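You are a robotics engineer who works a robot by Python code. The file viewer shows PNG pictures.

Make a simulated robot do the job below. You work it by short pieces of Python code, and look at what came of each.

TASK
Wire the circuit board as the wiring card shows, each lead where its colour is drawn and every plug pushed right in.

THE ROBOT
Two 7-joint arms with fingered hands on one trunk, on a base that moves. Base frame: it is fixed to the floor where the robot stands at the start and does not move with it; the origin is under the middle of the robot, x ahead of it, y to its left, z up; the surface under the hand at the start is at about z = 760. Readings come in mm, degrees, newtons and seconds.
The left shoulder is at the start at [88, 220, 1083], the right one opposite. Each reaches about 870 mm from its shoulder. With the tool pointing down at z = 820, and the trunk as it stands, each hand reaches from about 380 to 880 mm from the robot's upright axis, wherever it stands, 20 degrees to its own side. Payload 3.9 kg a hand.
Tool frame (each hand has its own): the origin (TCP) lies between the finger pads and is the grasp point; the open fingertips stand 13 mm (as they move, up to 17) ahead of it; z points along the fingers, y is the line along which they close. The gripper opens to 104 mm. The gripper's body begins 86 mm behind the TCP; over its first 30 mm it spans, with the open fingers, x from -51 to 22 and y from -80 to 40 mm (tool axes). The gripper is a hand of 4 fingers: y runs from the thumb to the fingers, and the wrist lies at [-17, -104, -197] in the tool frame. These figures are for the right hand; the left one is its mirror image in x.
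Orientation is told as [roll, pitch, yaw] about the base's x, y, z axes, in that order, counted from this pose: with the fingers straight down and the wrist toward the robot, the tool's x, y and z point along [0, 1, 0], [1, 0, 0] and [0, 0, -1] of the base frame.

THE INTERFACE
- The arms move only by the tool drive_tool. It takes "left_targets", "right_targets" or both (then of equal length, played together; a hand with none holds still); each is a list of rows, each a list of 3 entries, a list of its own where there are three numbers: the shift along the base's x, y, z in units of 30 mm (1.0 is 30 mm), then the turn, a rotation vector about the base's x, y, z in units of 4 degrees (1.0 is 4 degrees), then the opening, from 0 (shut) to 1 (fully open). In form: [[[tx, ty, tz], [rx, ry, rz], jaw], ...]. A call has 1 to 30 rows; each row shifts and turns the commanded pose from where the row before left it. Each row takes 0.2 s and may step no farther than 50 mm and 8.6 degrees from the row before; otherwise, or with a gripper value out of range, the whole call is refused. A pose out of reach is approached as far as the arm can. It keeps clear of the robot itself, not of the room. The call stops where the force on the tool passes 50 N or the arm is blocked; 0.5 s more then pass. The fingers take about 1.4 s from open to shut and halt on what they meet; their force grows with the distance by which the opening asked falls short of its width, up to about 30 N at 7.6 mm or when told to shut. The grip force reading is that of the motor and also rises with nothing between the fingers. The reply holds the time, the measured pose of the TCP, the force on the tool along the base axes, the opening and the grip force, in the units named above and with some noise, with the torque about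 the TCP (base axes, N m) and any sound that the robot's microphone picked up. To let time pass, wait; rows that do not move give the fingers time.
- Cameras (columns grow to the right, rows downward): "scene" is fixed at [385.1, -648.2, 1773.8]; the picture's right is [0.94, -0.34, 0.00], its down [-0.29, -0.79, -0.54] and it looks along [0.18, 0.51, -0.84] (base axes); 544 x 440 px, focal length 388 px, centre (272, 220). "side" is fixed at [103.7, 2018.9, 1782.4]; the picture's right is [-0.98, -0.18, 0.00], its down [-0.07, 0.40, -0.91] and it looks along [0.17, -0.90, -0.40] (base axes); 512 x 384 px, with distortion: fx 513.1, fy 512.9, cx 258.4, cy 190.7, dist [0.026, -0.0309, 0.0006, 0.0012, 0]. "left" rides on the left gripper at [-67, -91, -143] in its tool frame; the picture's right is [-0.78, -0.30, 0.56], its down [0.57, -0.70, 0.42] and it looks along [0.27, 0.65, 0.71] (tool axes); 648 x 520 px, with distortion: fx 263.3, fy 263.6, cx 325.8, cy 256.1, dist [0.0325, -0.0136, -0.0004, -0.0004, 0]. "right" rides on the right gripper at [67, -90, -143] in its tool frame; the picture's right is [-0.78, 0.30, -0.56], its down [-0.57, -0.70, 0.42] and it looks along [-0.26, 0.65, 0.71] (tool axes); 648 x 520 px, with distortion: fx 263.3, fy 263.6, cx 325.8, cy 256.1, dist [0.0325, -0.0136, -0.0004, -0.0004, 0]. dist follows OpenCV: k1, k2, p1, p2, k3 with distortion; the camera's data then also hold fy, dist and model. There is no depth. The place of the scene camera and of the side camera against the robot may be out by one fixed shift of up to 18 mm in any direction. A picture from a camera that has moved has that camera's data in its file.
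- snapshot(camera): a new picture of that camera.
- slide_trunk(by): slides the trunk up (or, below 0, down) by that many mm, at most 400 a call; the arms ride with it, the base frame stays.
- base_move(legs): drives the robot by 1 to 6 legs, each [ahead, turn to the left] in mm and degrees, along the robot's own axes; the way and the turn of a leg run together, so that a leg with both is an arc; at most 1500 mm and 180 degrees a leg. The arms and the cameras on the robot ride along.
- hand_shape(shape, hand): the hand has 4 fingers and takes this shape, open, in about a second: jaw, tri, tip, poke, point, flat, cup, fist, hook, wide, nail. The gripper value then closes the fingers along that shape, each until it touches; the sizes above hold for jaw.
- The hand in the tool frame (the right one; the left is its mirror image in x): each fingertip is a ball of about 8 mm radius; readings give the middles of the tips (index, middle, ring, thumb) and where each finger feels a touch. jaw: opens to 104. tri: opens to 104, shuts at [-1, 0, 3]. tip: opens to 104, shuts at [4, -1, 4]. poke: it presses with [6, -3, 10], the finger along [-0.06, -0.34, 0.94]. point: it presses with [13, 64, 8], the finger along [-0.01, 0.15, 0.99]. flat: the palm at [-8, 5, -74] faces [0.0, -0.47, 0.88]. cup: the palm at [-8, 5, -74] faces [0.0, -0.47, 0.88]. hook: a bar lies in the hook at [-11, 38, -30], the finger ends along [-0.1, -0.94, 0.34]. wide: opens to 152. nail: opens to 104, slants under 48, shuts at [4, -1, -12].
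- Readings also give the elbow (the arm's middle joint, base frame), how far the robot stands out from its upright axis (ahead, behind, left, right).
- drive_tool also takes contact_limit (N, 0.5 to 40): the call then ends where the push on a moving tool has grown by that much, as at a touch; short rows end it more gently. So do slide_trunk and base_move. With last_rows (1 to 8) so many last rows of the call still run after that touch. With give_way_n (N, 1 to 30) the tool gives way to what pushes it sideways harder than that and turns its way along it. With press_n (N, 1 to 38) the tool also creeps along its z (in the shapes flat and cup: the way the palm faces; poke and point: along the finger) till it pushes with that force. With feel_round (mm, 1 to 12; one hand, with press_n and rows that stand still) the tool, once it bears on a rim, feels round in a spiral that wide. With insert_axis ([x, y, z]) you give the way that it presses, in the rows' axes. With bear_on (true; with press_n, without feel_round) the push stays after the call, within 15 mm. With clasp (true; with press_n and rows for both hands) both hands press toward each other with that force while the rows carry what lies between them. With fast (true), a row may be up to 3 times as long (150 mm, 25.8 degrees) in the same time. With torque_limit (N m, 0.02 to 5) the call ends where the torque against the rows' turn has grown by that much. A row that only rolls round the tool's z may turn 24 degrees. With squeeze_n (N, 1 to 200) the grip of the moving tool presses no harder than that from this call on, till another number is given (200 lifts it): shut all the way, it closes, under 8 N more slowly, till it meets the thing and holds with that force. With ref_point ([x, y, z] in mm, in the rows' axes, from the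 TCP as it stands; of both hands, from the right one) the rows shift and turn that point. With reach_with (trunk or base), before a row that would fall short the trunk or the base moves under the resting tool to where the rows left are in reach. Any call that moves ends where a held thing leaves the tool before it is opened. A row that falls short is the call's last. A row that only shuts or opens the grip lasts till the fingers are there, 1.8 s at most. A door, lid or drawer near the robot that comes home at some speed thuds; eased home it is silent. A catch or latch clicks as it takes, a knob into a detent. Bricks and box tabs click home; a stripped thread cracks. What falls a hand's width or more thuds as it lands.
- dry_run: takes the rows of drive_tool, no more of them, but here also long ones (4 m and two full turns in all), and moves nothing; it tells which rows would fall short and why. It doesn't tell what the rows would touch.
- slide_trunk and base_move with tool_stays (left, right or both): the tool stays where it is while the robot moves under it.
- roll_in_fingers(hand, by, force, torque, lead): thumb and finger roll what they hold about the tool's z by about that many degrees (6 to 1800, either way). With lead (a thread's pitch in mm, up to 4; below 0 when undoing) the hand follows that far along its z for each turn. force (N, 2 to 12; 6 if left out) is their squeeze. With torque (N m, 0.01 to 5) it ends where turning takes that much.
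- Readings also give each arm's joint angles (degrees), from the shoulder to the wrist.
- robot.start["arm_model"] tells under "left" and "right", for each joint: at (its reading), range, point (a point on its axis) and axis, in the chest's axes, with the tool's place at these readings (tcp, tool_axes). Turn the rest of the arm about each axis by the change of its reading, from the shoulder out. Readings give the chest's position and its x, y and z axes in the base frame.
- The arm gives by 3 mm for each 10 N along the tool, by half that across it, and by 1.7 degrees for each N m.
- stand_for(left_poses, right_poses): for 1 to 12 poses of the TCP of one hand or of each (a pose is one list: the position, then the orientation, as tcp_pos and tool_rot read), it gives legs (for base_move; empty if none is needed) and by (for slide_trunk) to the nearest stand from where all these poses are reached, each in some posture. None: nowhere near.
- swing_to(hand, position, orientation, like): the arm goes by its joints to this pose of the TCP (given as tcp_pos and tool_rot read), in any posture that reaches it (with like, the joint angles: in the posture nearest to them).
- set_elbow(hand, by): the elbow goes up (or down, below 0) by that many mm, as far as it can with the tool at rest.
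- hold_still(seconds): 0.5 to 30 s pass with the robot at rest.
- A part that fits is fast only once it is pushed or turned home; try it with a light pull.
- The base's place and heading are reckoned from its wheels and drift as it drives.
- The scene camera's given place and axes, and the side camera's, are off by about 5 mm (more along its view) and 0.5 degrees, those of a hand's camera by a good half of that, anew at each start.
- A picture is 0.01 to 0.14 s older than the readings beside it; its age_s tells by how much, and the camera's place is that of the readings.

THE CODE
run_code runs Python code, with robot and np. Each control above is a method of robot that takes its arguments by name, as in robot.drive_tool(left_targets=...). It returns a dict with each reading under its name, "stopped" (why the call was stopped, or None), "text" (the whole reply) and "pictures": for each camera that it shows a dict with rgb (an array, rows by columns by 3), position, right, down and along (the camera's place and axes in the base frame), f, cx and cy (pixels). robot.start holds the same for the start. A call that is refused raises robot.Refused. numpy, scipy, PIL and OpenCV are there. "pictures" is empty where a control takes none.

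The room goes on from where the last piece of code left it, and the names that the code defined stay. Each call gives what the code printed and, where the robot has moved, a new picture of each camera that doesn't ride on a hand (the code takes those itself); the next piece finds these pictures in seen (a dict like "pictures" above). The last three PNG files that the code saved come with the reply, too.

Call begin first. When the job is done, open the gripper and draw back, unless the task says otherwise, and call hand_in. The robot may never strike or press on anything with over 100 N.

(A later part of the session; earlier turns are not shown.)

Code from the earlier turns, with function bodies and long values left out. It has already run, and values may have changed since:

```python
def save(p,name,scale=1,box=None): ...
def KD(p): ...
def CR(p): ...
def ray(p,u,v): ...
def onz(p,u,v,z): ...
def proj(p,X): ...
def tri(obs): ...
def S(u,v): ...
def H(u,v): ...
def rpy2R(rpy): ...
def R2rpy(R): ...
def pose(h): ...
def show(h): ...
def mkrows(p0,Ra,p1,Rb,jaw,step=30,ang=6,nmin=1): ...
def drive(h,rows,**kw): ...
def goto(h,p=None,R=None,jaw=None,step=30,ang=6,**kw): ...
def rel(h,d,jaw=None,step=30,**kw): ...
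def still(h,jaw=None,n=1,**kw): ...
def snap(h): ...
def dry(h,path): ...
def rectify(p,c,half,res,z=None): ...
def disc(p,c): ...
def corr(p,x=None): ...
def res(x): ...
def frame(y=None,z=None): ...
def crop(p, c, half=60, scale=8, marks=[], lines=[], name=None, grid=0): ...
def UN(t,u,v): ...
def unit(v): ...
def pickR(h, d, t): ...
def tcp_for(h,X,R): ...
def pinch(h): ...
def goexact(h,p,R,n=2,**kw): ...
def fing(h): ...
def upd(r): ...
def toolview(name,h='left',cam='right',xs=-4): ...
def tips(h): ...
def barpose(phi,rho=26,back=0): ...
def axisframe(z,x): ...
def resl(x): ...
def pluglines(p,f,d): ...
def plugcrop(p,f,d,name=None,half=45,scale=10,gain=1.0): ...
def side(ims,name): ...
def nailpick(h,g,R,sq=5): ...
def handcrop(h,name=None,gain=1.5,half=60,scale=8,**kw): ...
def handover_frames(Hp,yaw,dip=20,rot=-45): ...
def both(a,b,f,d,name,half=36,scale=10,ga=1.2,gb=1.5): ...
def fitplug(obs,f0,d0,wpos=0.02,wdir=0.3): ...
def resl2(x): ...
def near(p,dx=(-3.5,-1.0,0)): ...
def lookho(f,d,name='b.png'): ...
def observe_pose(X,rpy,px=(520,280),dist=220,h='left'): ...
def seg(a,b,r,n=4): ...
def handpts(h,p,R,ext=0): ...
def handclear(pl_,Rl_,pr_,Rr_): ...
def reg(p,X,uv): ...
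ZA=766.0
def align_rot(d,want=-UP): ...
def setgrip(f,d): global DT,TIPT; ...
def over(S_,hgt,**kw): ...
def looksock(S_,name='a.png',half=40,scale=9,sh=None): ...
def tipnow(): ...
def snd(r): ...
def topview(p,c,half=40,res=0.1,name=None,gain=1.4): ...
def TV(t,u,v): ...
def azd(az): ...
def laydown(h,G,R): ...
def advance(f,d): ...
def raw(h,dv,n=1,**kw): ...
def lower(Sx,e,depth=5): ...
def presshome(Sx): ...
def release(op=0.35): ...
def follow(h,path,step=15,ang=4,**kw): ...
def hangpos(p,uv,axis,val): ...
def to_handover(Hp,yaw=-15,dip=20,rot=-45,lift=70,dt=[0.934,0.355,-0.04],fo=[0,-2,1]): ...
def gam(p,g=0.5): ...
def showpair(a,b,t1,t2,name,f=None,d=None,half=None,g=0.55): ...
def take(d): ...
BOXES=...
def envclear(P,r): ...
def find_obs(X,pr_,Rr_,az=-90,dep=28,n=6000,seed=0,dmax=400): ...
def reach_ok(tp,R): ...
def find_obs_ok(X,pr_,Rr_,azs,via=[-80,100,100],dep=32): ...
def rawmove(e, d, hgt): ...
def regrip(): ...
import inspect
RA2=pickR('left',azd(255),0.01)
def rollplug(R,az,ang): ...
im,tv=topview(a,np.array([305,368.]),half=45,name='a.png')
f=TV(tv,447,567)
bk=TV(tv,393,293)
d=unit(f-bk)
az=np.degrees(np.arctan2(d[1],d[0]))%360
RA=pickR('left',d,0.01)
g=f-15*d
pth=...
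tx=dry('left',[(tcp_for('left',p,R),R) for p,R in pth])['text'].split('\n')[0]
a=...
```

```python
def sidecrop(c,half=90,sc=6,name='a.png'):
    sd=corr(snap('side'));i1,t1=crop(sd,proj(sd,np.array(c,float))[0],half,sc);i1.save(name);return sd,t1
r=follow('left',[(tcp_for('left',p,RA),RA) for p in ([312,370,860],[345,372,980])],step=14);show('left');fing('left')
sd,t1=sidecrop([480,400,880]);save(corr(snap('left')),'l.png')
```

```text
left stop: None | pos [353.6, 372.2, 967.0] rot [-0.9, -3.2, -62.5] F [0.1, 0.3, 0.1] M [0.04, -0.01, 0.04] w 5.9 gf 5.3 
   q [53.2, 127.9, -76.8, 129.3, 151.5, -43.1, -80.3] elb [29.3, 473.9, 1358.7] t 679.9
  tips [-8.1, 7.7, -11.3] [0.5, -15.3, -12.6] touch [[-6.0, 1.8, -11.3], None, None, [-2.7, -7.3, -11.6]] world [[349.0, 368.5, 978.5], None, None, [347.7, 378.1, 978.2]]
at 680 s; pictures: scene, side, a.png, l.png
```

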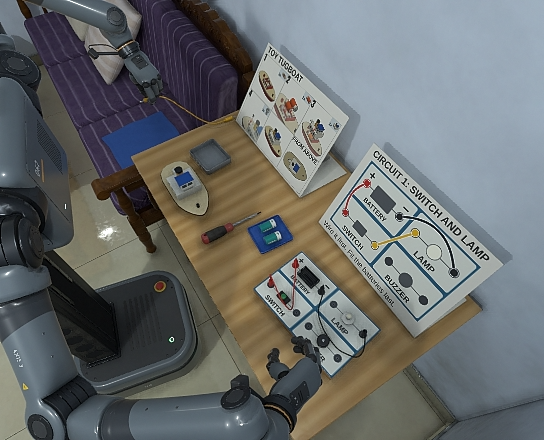

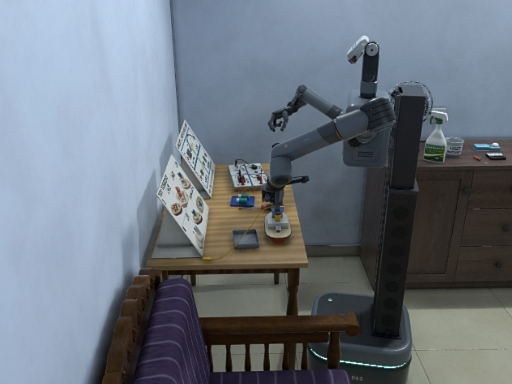

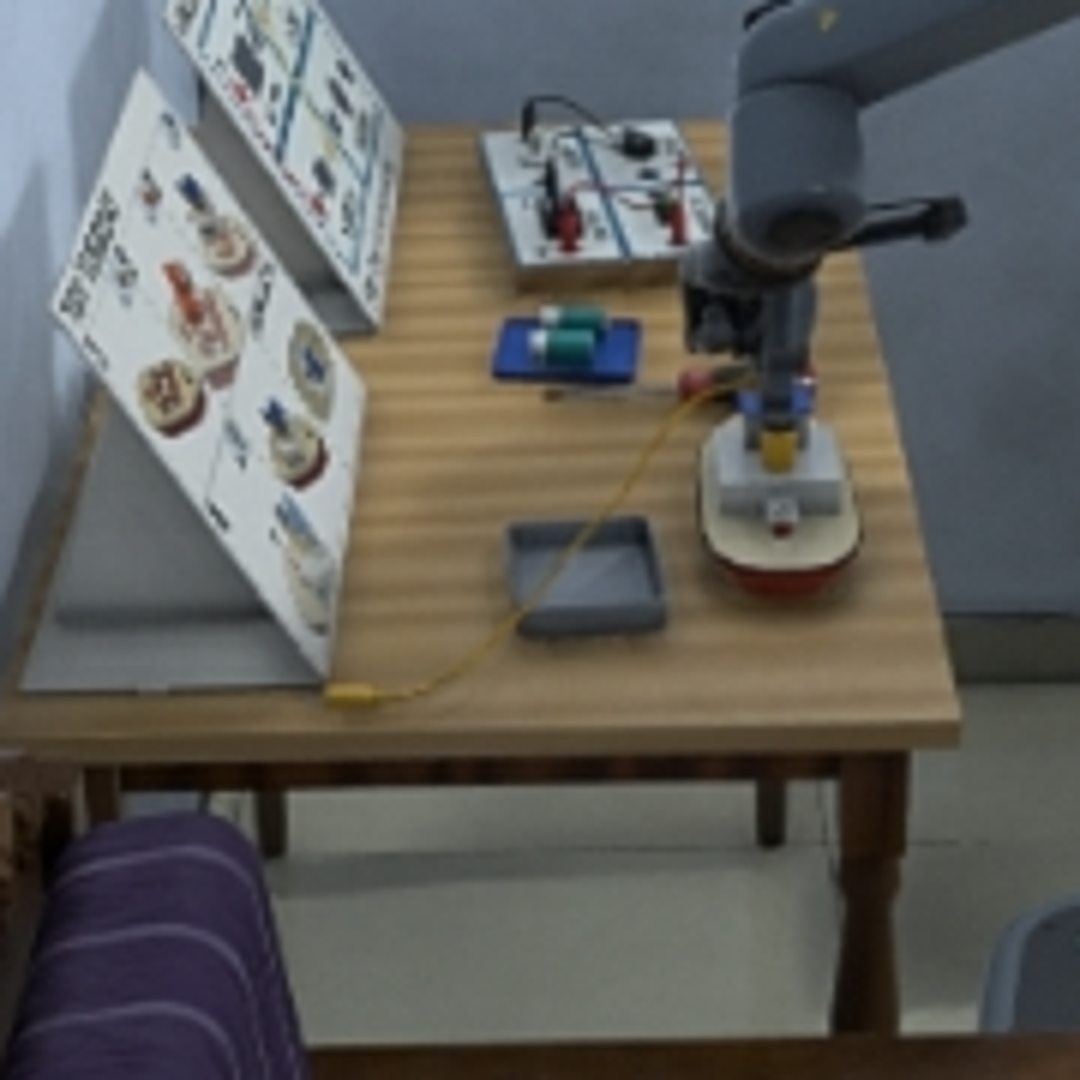

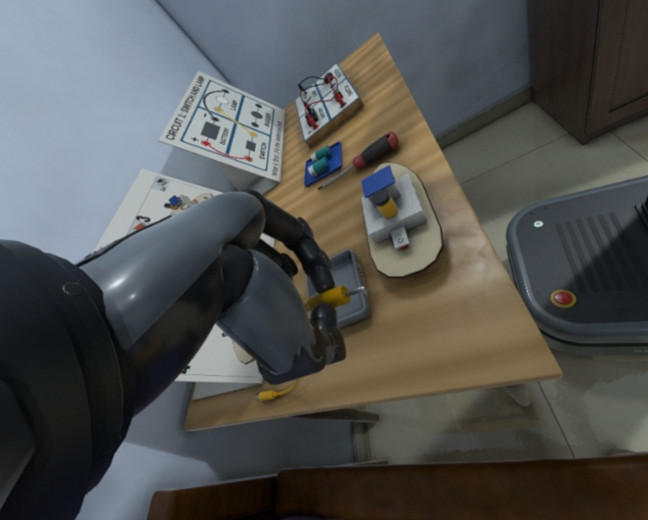

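```python
r=follow('left',[(tcp_for('left',p,RA),RA) for p in ([385,370,1060],[430,372,1110])],step=10);show('left');fing('left')
sidecrop([480,400,900],name='b.png')
r=follow('left',[(tcp_for('left',p,RA),RA) for p in ([440,372,1140],[440,370,1200])],step=7);show('left');fing('left')
sd,t1=sidecrop([480,400,930],half=100,sc=5);save(corr(snap('left')),'l.png')
```

```text
left stop: None | pos [435.2, 371.8, 1098.8] rot [-0.8, -2.5, -62.6] F [-0.2, -0.7, -0.3] M [0.01, 0.01, 0.0] w 5.3 gf 4.9 
   q [60.1, 121.6, -59.3, 117.2, 147.7, -60.8, -59.7] elb [53.6, 481.6, 1352.4] t 684.9
  tips [-8.1, 7.7, -11.3] [-0.2, -13.5, -13.3] touch [[-4.9, 1.9, -11.4], None, None, [-1.8, -8.6, -11.1]] world [[431.6, 368.4, 1110.3], None, None, [429.6, 379.1, 1109.5]]
left stop: None | pos [445.0, 369.3, 1187.8] rot [-0.8, -3.1, -62.5] F [1.0, -0.1, -0.8] M [-0.03, 0.01, 0.0] w 5.5 gf 5.3 
   q [65.2, 119.7, -51.0, 110.4, 148.3, -72.3, -51.2] elb [62.1, 485.8, 1347.6] t 688.4
  tips [-8.1, 7.7, -11.3] [-0.2, -13.5, -13.3] touch [[-6.3, 2.0, -11.5], None, None, [-3.4, -8.4, -10.6]] world [[440.2, 365.2, 1199.5], None, None, [438.0, 375.7, 1198.0]]
at 689 s; pictures: scene, side, b.png, a.png, l.png
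```

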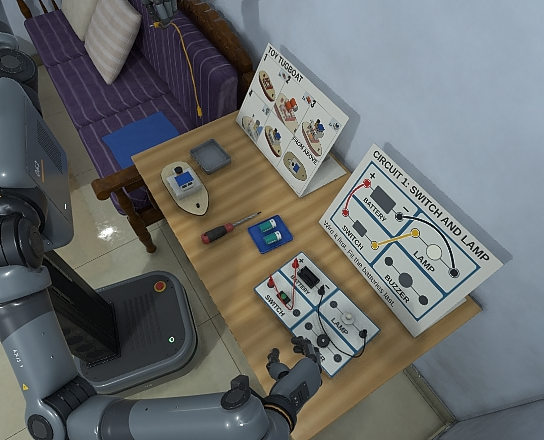

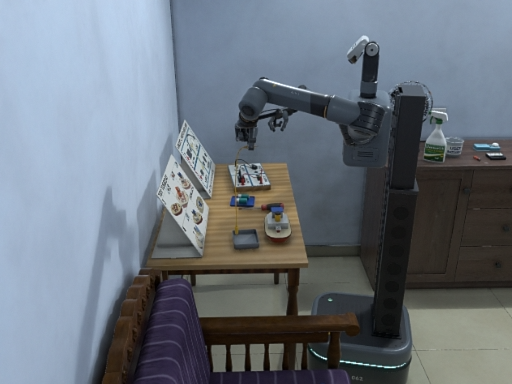

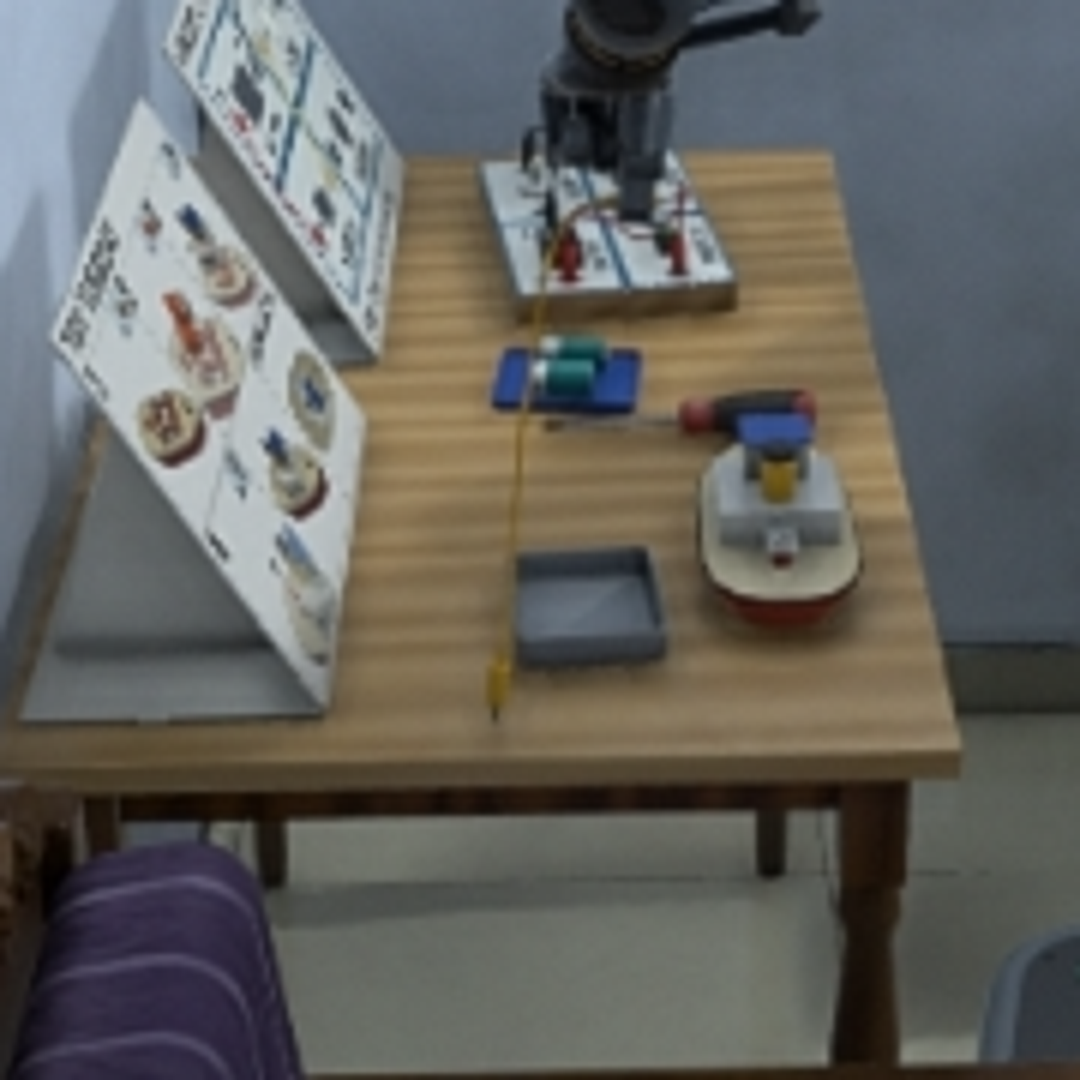

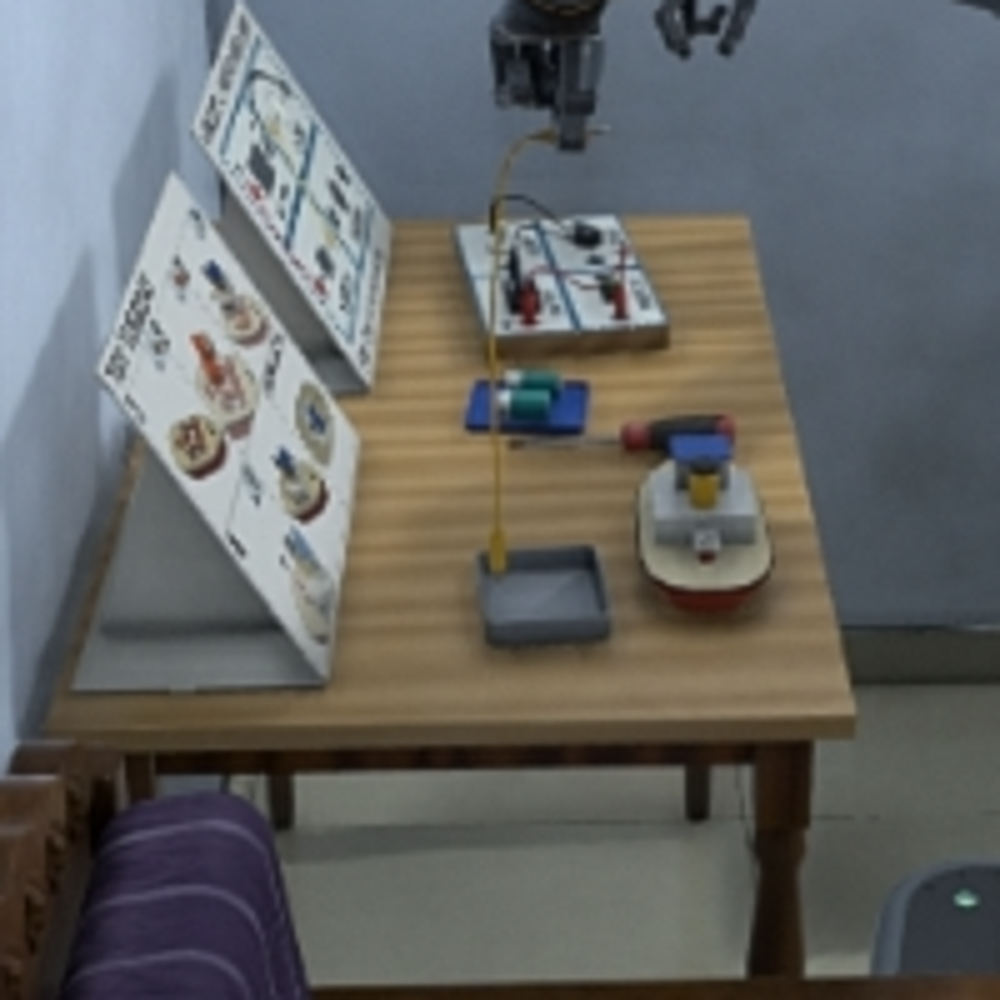

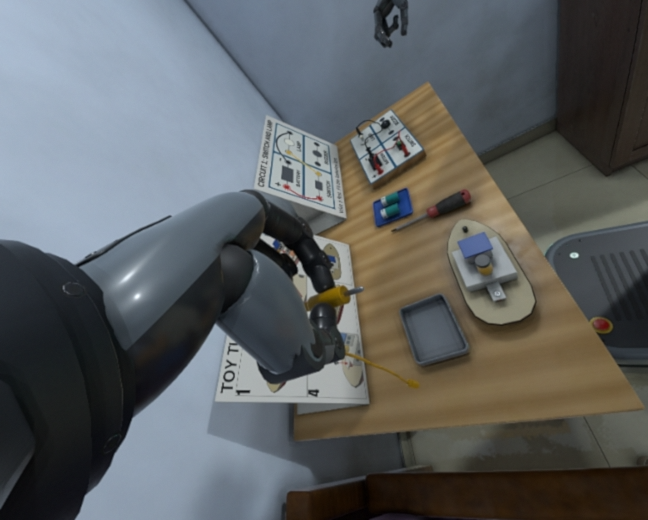

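```python
a=corr(snap('left'))
for nm,uv,z in (('sd tip',(392,232),765),('ferrule',(430,213),775),('handle end',(468,197),775),('tray',(402,308),785),('tray',(441,294),785),('tray',(469,352),785),('tray',(420,366),785),('bow',(463,221),810),('boat side',(449,255),805),('cabin',(460,241),880),('cabin',(468,257),880),('btray',(374,203),775),('btray',(378,226),775),('btray',(412,213),775),('btray',(406,189),775)):
    print(nm,np.round(onz(a,*uv,z)))
RA2=pickR('left',azd(250),0.01)
r=follow('left',[(tcp_for('left',[490,270,1200],pickR('left',azd(220),0.01)),pickR('left',azd(220),0.01)),(tcp_for('left',[553,100,1180],RA2),RA2)],step=12,ang=2.5);show('left');fing('left')
robot.hold_still(seconds=2)
sd,t1=sidecrop([520,150,930],half=100,sc=5);a=corr(snap('left'));save(a,'l.png')
```

```text
sd tip [570.  -2. 765.]
ferrule [466. -24. 775.]
handle end [379. -41. 775.]
tray [538. 225. 785.]
tray [456. 201. 785.]
tray [419. 315. 785.]
tray [505. 342. 785.]
bow [393.  50. 810.]
boat side [429. 124. 805.]
cabin [396. 143. 880.]
cabin [387. 178. 880.]
btray [ 624. -118.  775.]
btray [608. -27. 775.]
btray [511. -40. 775.]
btray [ 526. -132.  775.]
left stop: None | pos [554.9, 107.4, 1167.5] rot [-0.8, -3.1, -3.8] F [-0.1, -0.6, -0.1] M [-0.04, -0.01, 0.02] w 5.5 gf 4.8 
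   q [77.4, 71.1, -55.8, 127.7, 66.3, -82.7, 71.4] elb [279.3, 437.0, 1274.1] t 694.5
  tips [-8.1, 7.7, -11.3] [-0.2, -13.5, -13.3] touch [[-6.1, 1.4, -11.3], None, None, [-2.6, -8.0, -10.9]] world [[555.3, 101.4, 1178.9], None, None, [546.2, 105.5, 1178.0]]
at 697 s; pictures: scene, side, a.png, l.png
```

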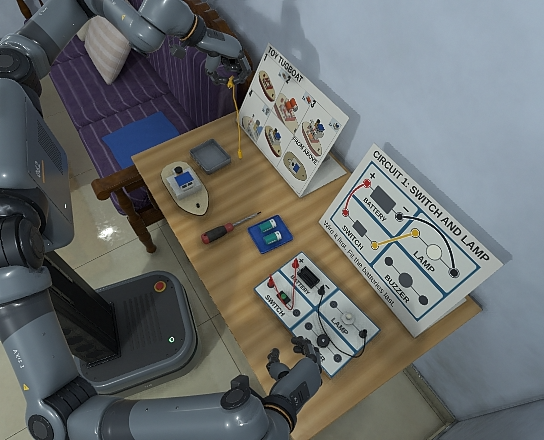

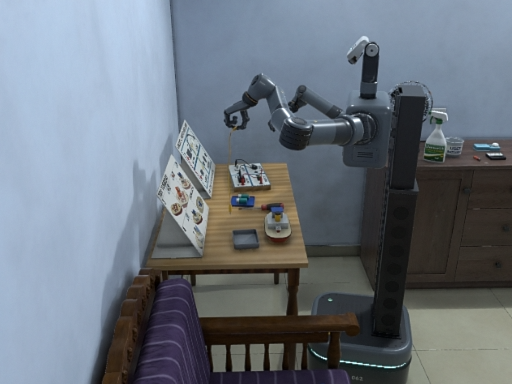

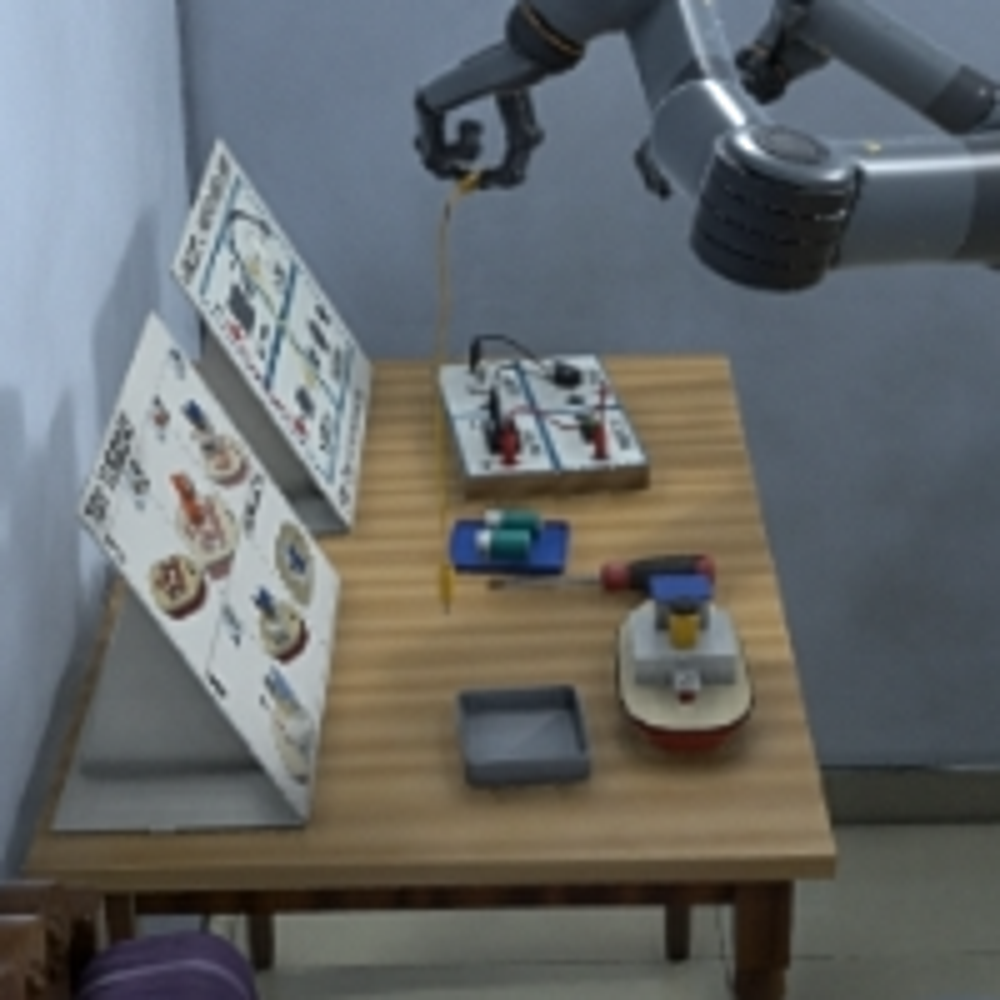

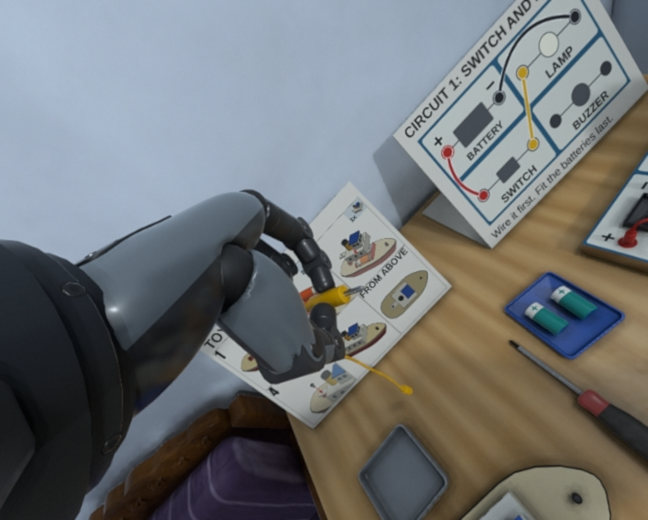

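```python
T=np.array([576,160,760.]);u=azd(247);RA2=pickR('left',u,0.01)
pp=[T+u*s+[0,0,h] for s,h in ((60,375),(75,350),(120,322),(200,270),(280,185),(335,95))]
r=follow('left',[(tcp_for('left',p,RA2),RA2) for p in pp[:3]],step=7);show('left');fing('left')
r=follow('left',[(tcp_for('left',p,RA2),RA2) for p in pp[3:]],step=13);show('left');fing('left')
sd,t1=sidecrop([520,0,830],half=70,sc=7);a=corr(snap('left'));save(a,'l.png')
sc=corr(snap('scene'));crop(sc,proj(sc,np.array([510,0,780.]))[0],80,6)[0].save('b.png')
```

```text
left stop: None | pos [532.5, 53.3, 1069.9] rot [-0.7, -3.1, -6.8] F [-0.6, -0.8, -0.7] M [0.04, 0.02, -0.03] w 5.4 gf 4.9 
   q [70.2, 62.5, -65.5, 131.7, 49.1, -80.3, 80.2] elb [303.3, 418.7, 1225.0] t 702.9
  tips [-8.1, 7.7, -11.3] [-0.2, -13.5, -13.3] touch [[-5.1, 2.1, -10.2], None, None, [-2.9, -8.1, -10.6]] world [[533.4, 48.2, 1080.3], None, None, [523.6, 51.6, 1080.1]]
left stop: None | pos [447.8, -143.4, 842.1] rot [-1.2, -2.9, -6.8] F [-0.4, 0.4, 0.2] M [0.01, 0.04, 0.0] w 5.6 gf 5.3 
   q [63.7, 18.1, -94.6, 103.8, 19.2, -82.1, 105.9] elb [346.7, 233.4, 1098.5] t 708.4
  tips [-8.1, 7.7, -11.3] [-0.2, -13.5, -13.3] touch [[-4.7, 2.3, -10.2], None, None, [-2.7, -7.4, -9.9]] world [[449.0, -148.1, 852.5], None, None, [439.7, -144.9, 851.7]]
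at 709 s; pictures: scene, side, a.png, l.png, b.png
```

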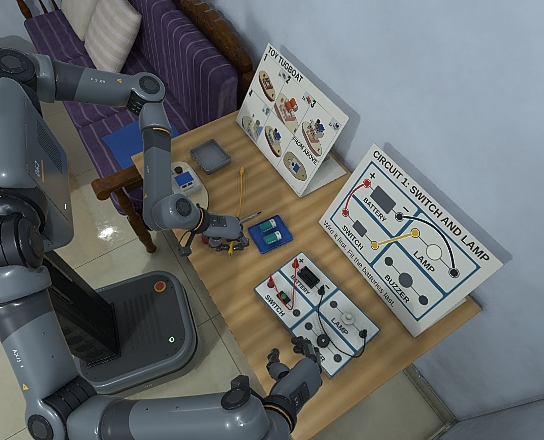

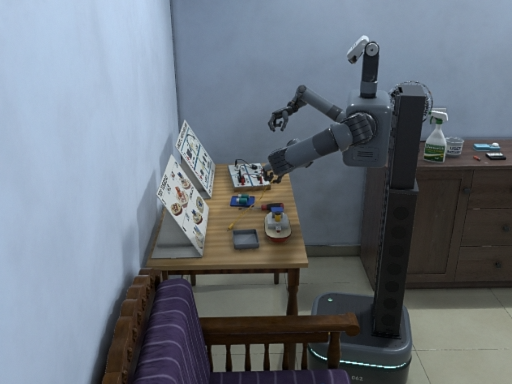

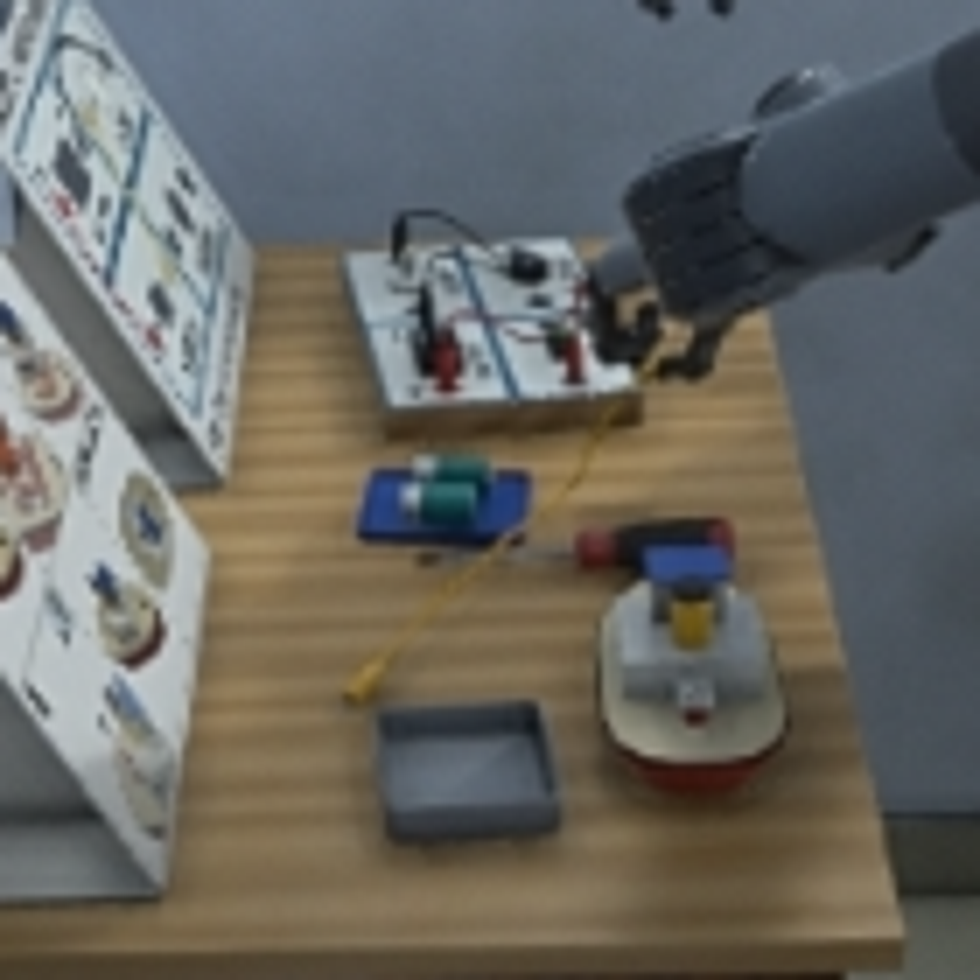

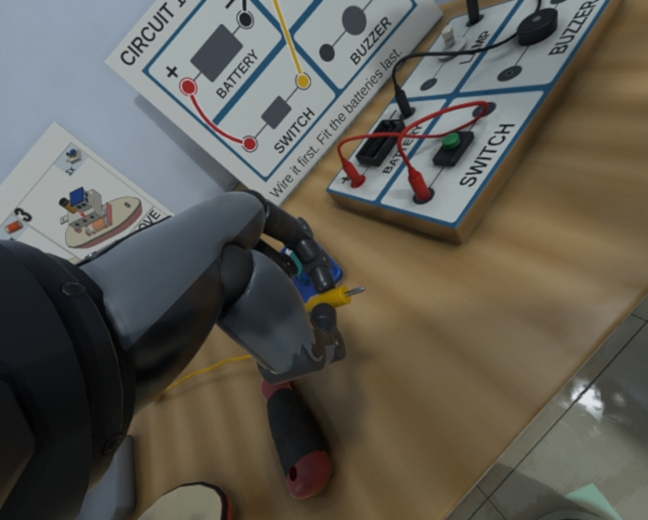

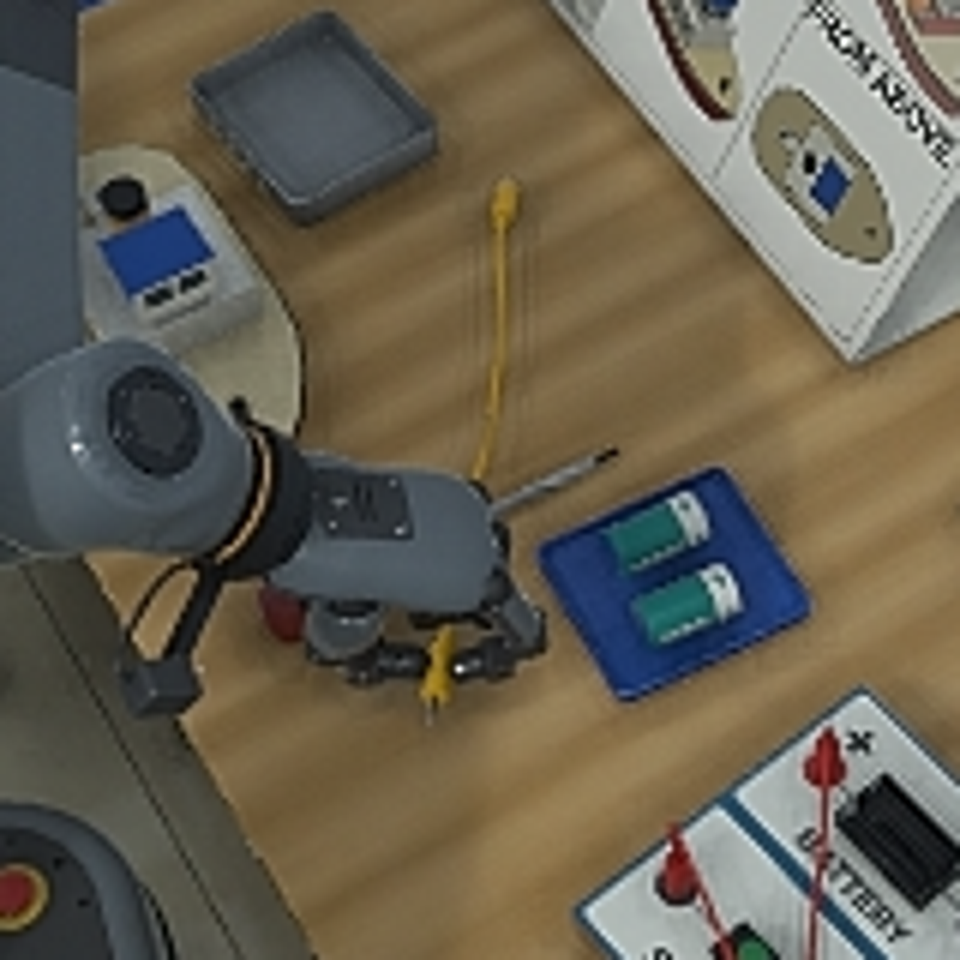

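```python
laydown('left',np.array([432,-172,766.]),RA2);save(corr(snap('left')),'l0.png')
rel('left',[0,0,110],step=20)
sc=corr(snap('scene'));im,t=crop(sc,proj(sc,np.array([510,0,780.]))[0],80,6);im.save('b.png');print(t)
RB=pickR('left',azd(70),-0.01)
goto('left',tcp_for('left',[575,175,930],RB),RB,step=25);show('left');still('left')
a=corr(snap('left'));save(a,'l.png')
```

```text
STOPPED: stopped in row 4 (left hand): the force on the tool changed by as much as was asked; the commanded pose now lies on the row's line, as far along as the tool got
left stop: stopped in row 4 (left hand): the force on the tool changed by as much as was asked; the commanded pose now lies on the row's line, as far along as the tool got | pos [433.8, -167.0, 757.8] rot [-1.2, -3.3, -6.7] F [-0.2, -0.3, 0.2] M [0.01, 0.01, 0.0] w 5.6 gf 5.0 
   q [58.0, 8.8, -101.6, 87.9, 12.9, -75.0, 110.4] elb [323.0, 198.3, 1060.1] t 714.3
  tips [-7.5, 6.7, -11.6] [0.9, -13.9, -14.5] touch [[-5.0, 2.0, -11.9], None, None, [-1.8, -9.7, -11.4]] world [[434.5, -171.9, 769.9], None, None, [423.3, -167.3, 768.7]]
(158, 137, 6)
left stop: None | pos [577.3, 180.1, 920.8] rot [-0.8, -2.9, -3.8] F [0.3, -0.2, -0.5] M [0.02, 0.02, -0.01] w 26.2 gf 0.1 
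   q [56.7, 73.5, -79.6, 120.4, 31.1, -52.7, 79.7] elb [244.7, 463.0, 1205.1] t 722.8
at 723 s; pictures: scene, side, l0.png, b.png, l.png
```

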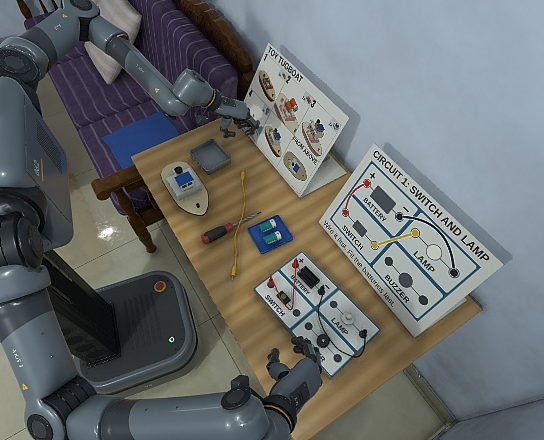

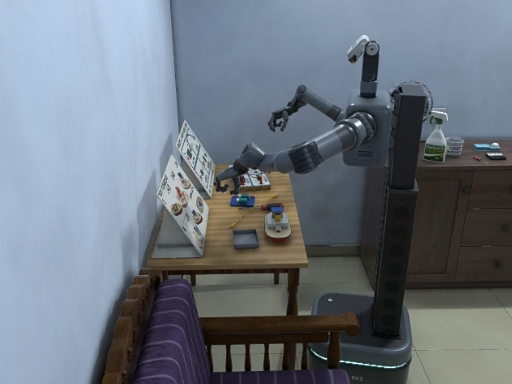

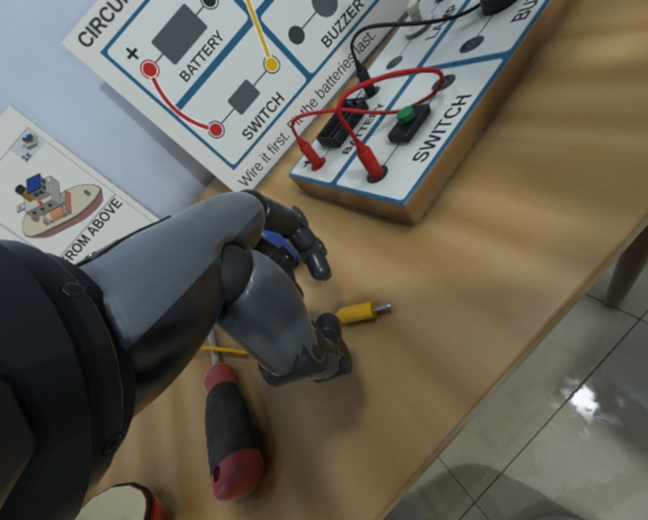

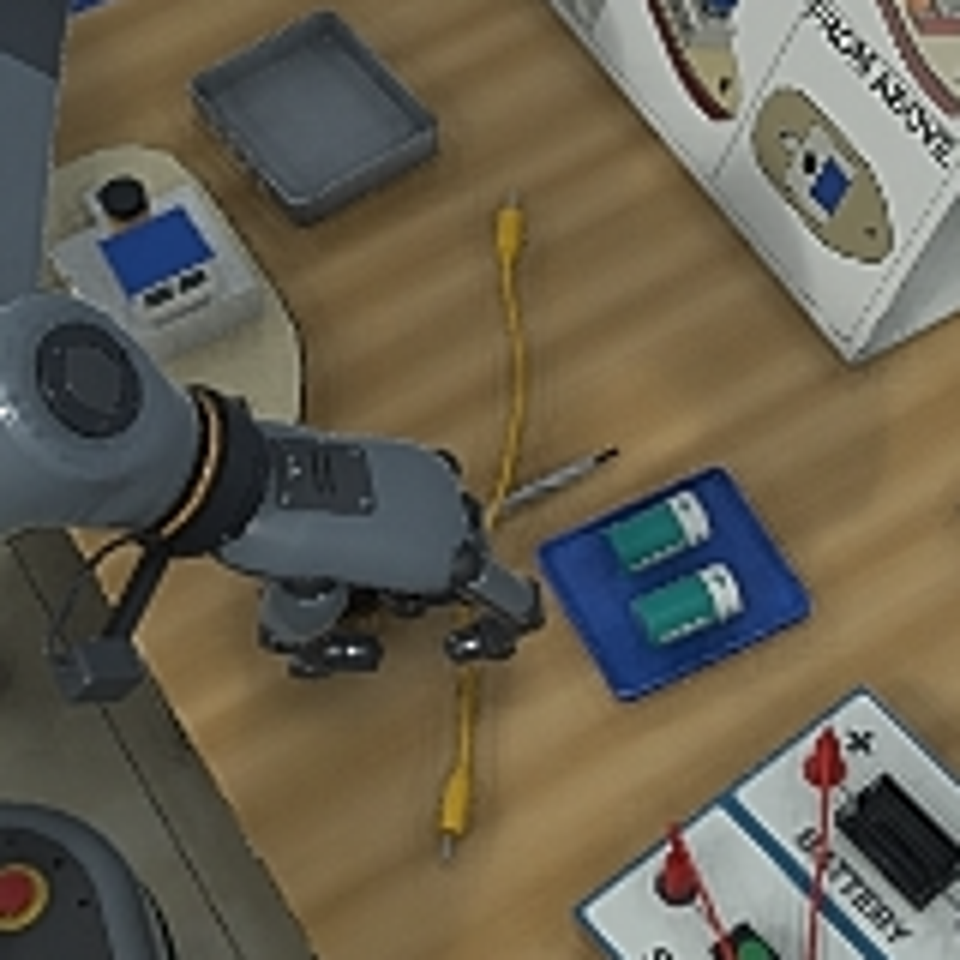

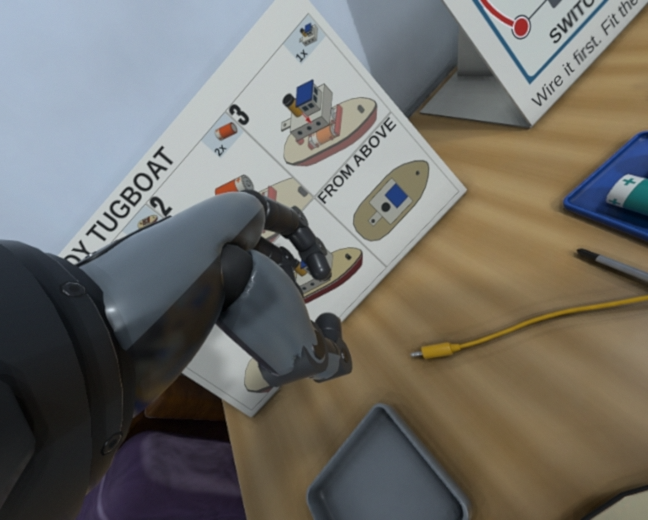

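```python
f=onz(a,423,353,ZA);bk=onz(a,450,349,ZA);d=unit(f-bk);print(f,bk,np.degrees(np.arctan2(d[1],d[0])))
BOXES[2]=([300,40,760],[435,300,815]);BOXES.append(([330,120,760],[410,250,885]));BOXES.append(([415,195,760],[542,345,787]))
RB=pickR('left',d,-0.01)
print(np.round(envclear(*handpts('left',tcp_for('left',f-7*d,RB),RB))),np.round(envclear(*handpts('left',tcp_for('left',f+d*18+[0,0,35],RB),RB))))
goto('left',tcp_for('left',f+d*18+[0,0,35],RB),RB,step=12,contact_limit=3);still('left');show('left')
a=corr(snap('left'));save(a,'l.png');im,tv=topview(a,f-d*12,name='a.png');print(tv)
```

```text
[568.59 164.64 766.  ] [558.34 139.62 766.  ] 67.73898771988414
[ -9. 271.  62. 283. 154.  50. 104. 302. 411.  23.   7.] [ 26. 293.  66. 316. 181.  77. 133. 328. 433.  53.   4.]
left stop: None | pos [578.6, 184.9, 787.3] rot [-0.8, -2.8, -5.9] F [-0.9, 0.1, -0.2] M [0.02, -0.01, 0.0] w 26.2 gf 0.1 
   q [46.4, 62.1, -84.5, 103.1, 14.0, -41.8, 85.6] elb [249.1, 442.7, 1130.0] t 728.9
(np.float64(604.0396825381252), np.float64(193.53825157540223), 0.1)
at 729 s; pictures: scene, side, l.png, a.png
```

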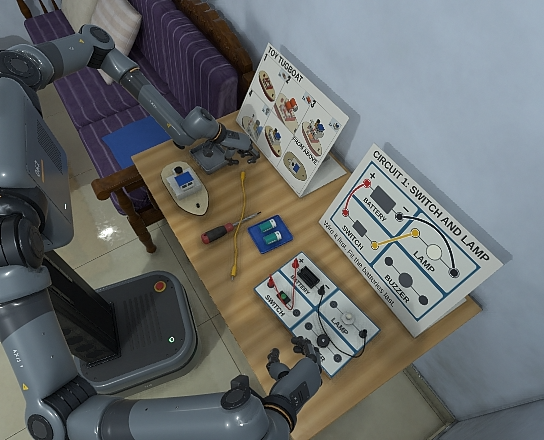

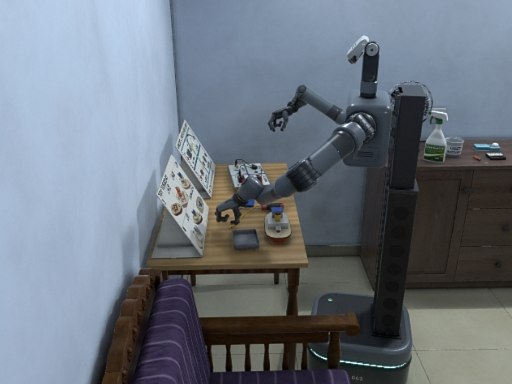

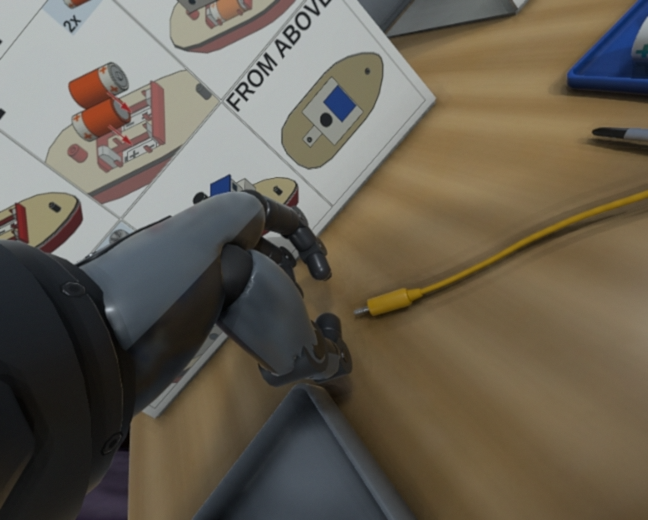

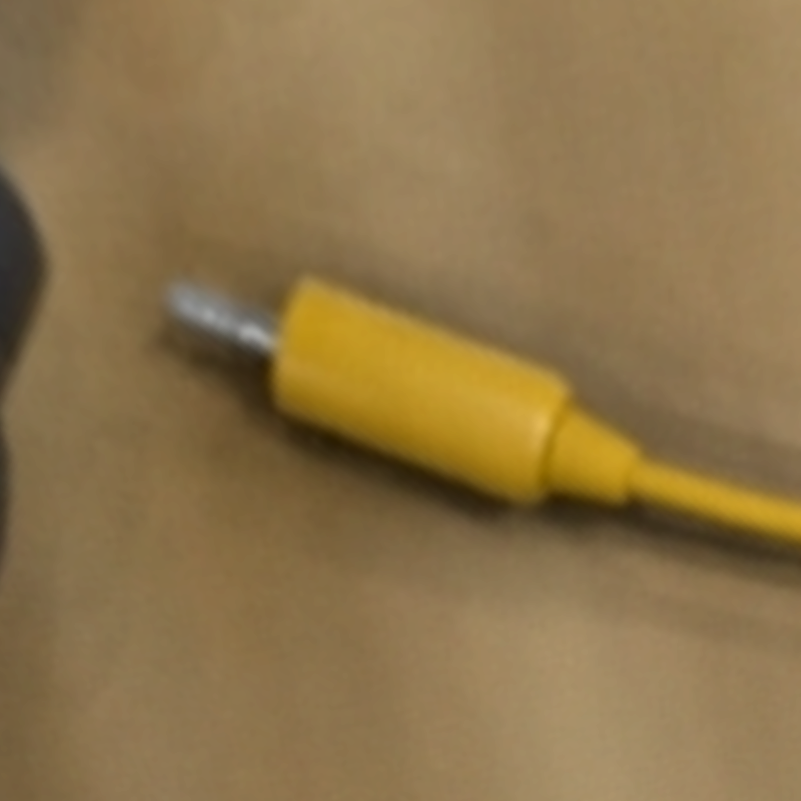

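```python
f=TV(tv,290,343);bk=TV(tv,555,441);d=unit(f-bk);print(f,bk,np.degrees(np.arctan2(d[1],d[0])),onz(a,305,385,785))
Rl=pickR('left',d,-0.01);g=f-7.5*d
goexact('left',tcp_for('left',g+[0,0,20],Rl),Rl,step=8,jaw=0.23,contact_limit=3)
nailpick('left',g,Rl)
a=corr(snap('left'));crop(gam(a,0.8),(335,300),45,8)[0].save('a.png')
print(dry('left',[(tcp_for('left',[555,130,900],Rl),Rl),(tcp_for('left',[500,-20,1010],Rl),Rl)])['text'].split('\n')[0])
```

```text
[569.74 164.54 766.  ] [559.94 138.04 766.  ] 69.70503564723704 [542.41 221.47 785.  ]
left stop: None | pos [570.5, 160.7, 756.7] rot [-0.9, -3.0, -4.3] F [0.8, -0.5, 2.5] M [0.01, 0.08, 0.04] w 23.1 gf 0.1 
   q [42.7, 56.0, -83.8, 99.2, 8.3, -44.4, 89.3] elb [250.9, 425.8, 1103.6] t 734.3
  tips [-8.3, 18.1, -12.2] [-0.7, -20.5, -12.5] touch [None, None, None, [-1.9, -20.5, -5.0]] world [None, None, None, [549.7, 160.4, 760.6]]
left stop: None | pos [568.5, 161.9, 754.9] rot [-0.8, -3.1, -4.3] F [-0.9, 0.2, 3.3] M [-0.02, 0.0, 0.02] w 6.5 gf 5.3 
   q [42.5, 55.9, -83.7, 99.0, 8.1, -44.4, 89.4] elb [251.7, 424.9, 1102.2] t 736.5
  tips [-7.7, 7.3, -12.0] [0.2, -15.1, -14.2] touch [[-6.4, 1.1, -11.0], None, None, [-3.5, -9.6, -11.1]] world [[568.5, 155.6, 766.0], None, None, [558.1, 159.3, 765.5]]
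left stop: None | pos [569.2, 160.4, 772.3] rot [-0.9, -3.1, -4.3] F [0.0, 0.1, 0.2] M [-0.01, -0.01, 0.0] w 5.2 gf 5.4 
   q [43.4, 57.6, -83.2, 102.0, 9.8, -45.8, 88.4] elb [250.6, 430.4, 1111.3] t 737.4
  tips [-7.7, 7.3, -12.0] [0.2, -15.1, -14.2] touch [[-5.5, 1.9, -10.0], None, None, [-3.2, -8.3, -12.4]] world [[570.1, 155.0, 782.5], None, None, [560.0, 158.1, 784.3]]
every row is in reach
at 738 s; pictures: scene, side, a.png
```

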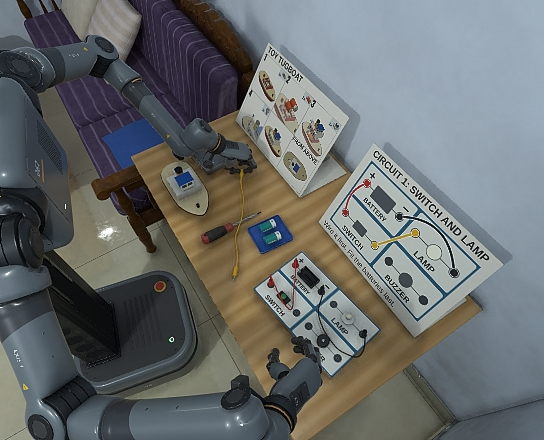

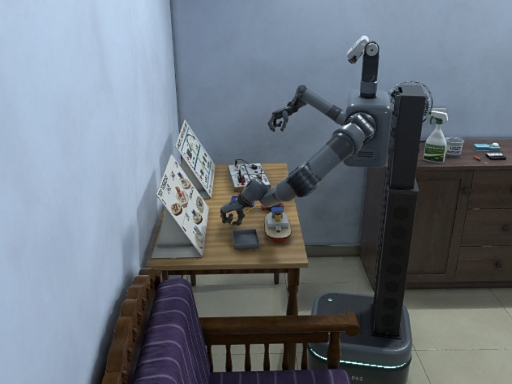

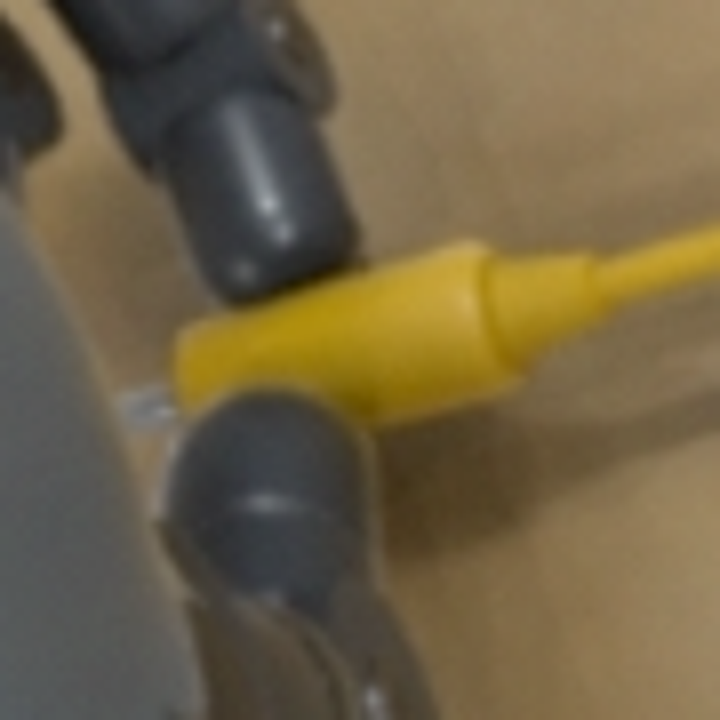

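```python
Rl=pickR('left',azd(75),-0.01)
r=follow('left',[(tcp_for('left',p,Rl),Rl) for p in ([560,140,860],[535,80,970],[490,-10,1050])],step=16);show('left');fing('left')
r=follow('left',[(tcp_for('left',p,Rl),Rl) for p in ([455,-70,1090],[445,-75,1135])],step=8);show('left');fing('left')
robot.hold_still(seconds=1.5)
sc=corr(snap('scene'));im,t=crop(sc,proj(sc,np.array([440,-120,880.]))[0],80,6);im.save('b.png')
a=corr(snap('left'));save(a,'l.png');save(corr(snap('right')),'r.png')
```

```text
left stop: None | pos [492.0, -5.5, 1036.3] rot [-0.7, -2.9, 1.4] F [0.3, -0.5, -0.1] M [0.02, -0.03, 0.01] w 4.9 gf 5.1 
   q [69.8, 47.5, -70.5, 131.5, 40.7, -95.1, 96.0] elb [338.6, 360.7, 1186.4] t 745.5
  tips [-8.2, 6.6, -10.9] [-0.7, -14.0, -14.2] touch [[-5.7, 2.2, -10.5], None, None, [-1.3, -7.8, -11.3]] world [[493.8, -11.0, 1047.0], None, None, [483.7, -6.9, 1047.2]]
left stop: None | pos [446.7, -69.4, 1122.3] rot [-1.1, -3.4, 1.3] F [-0.6, 0.2, -0.1] M [0.04, 0.0, -0.05] w 4.9 gf 5.9 
   q [89.3, 39.8, -68.9, 130.5, 58.9, -102.0, 106.3] elb [369.2, 297.0, 1271.2] t 749.4
  tips [-8.2, 6.6, -10.9] [-0.7, -14.0, -14.2] touch [[-4.5, 2.0, -10.5], None, None, [-2.5, -8.1, -11.3]] world [[448.2, -73.7, 1133.0], None, None, [438.0, -71.9, 1133.1]]
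at 751 s; pictures: scene, side, b.png, l.png, r.png
```

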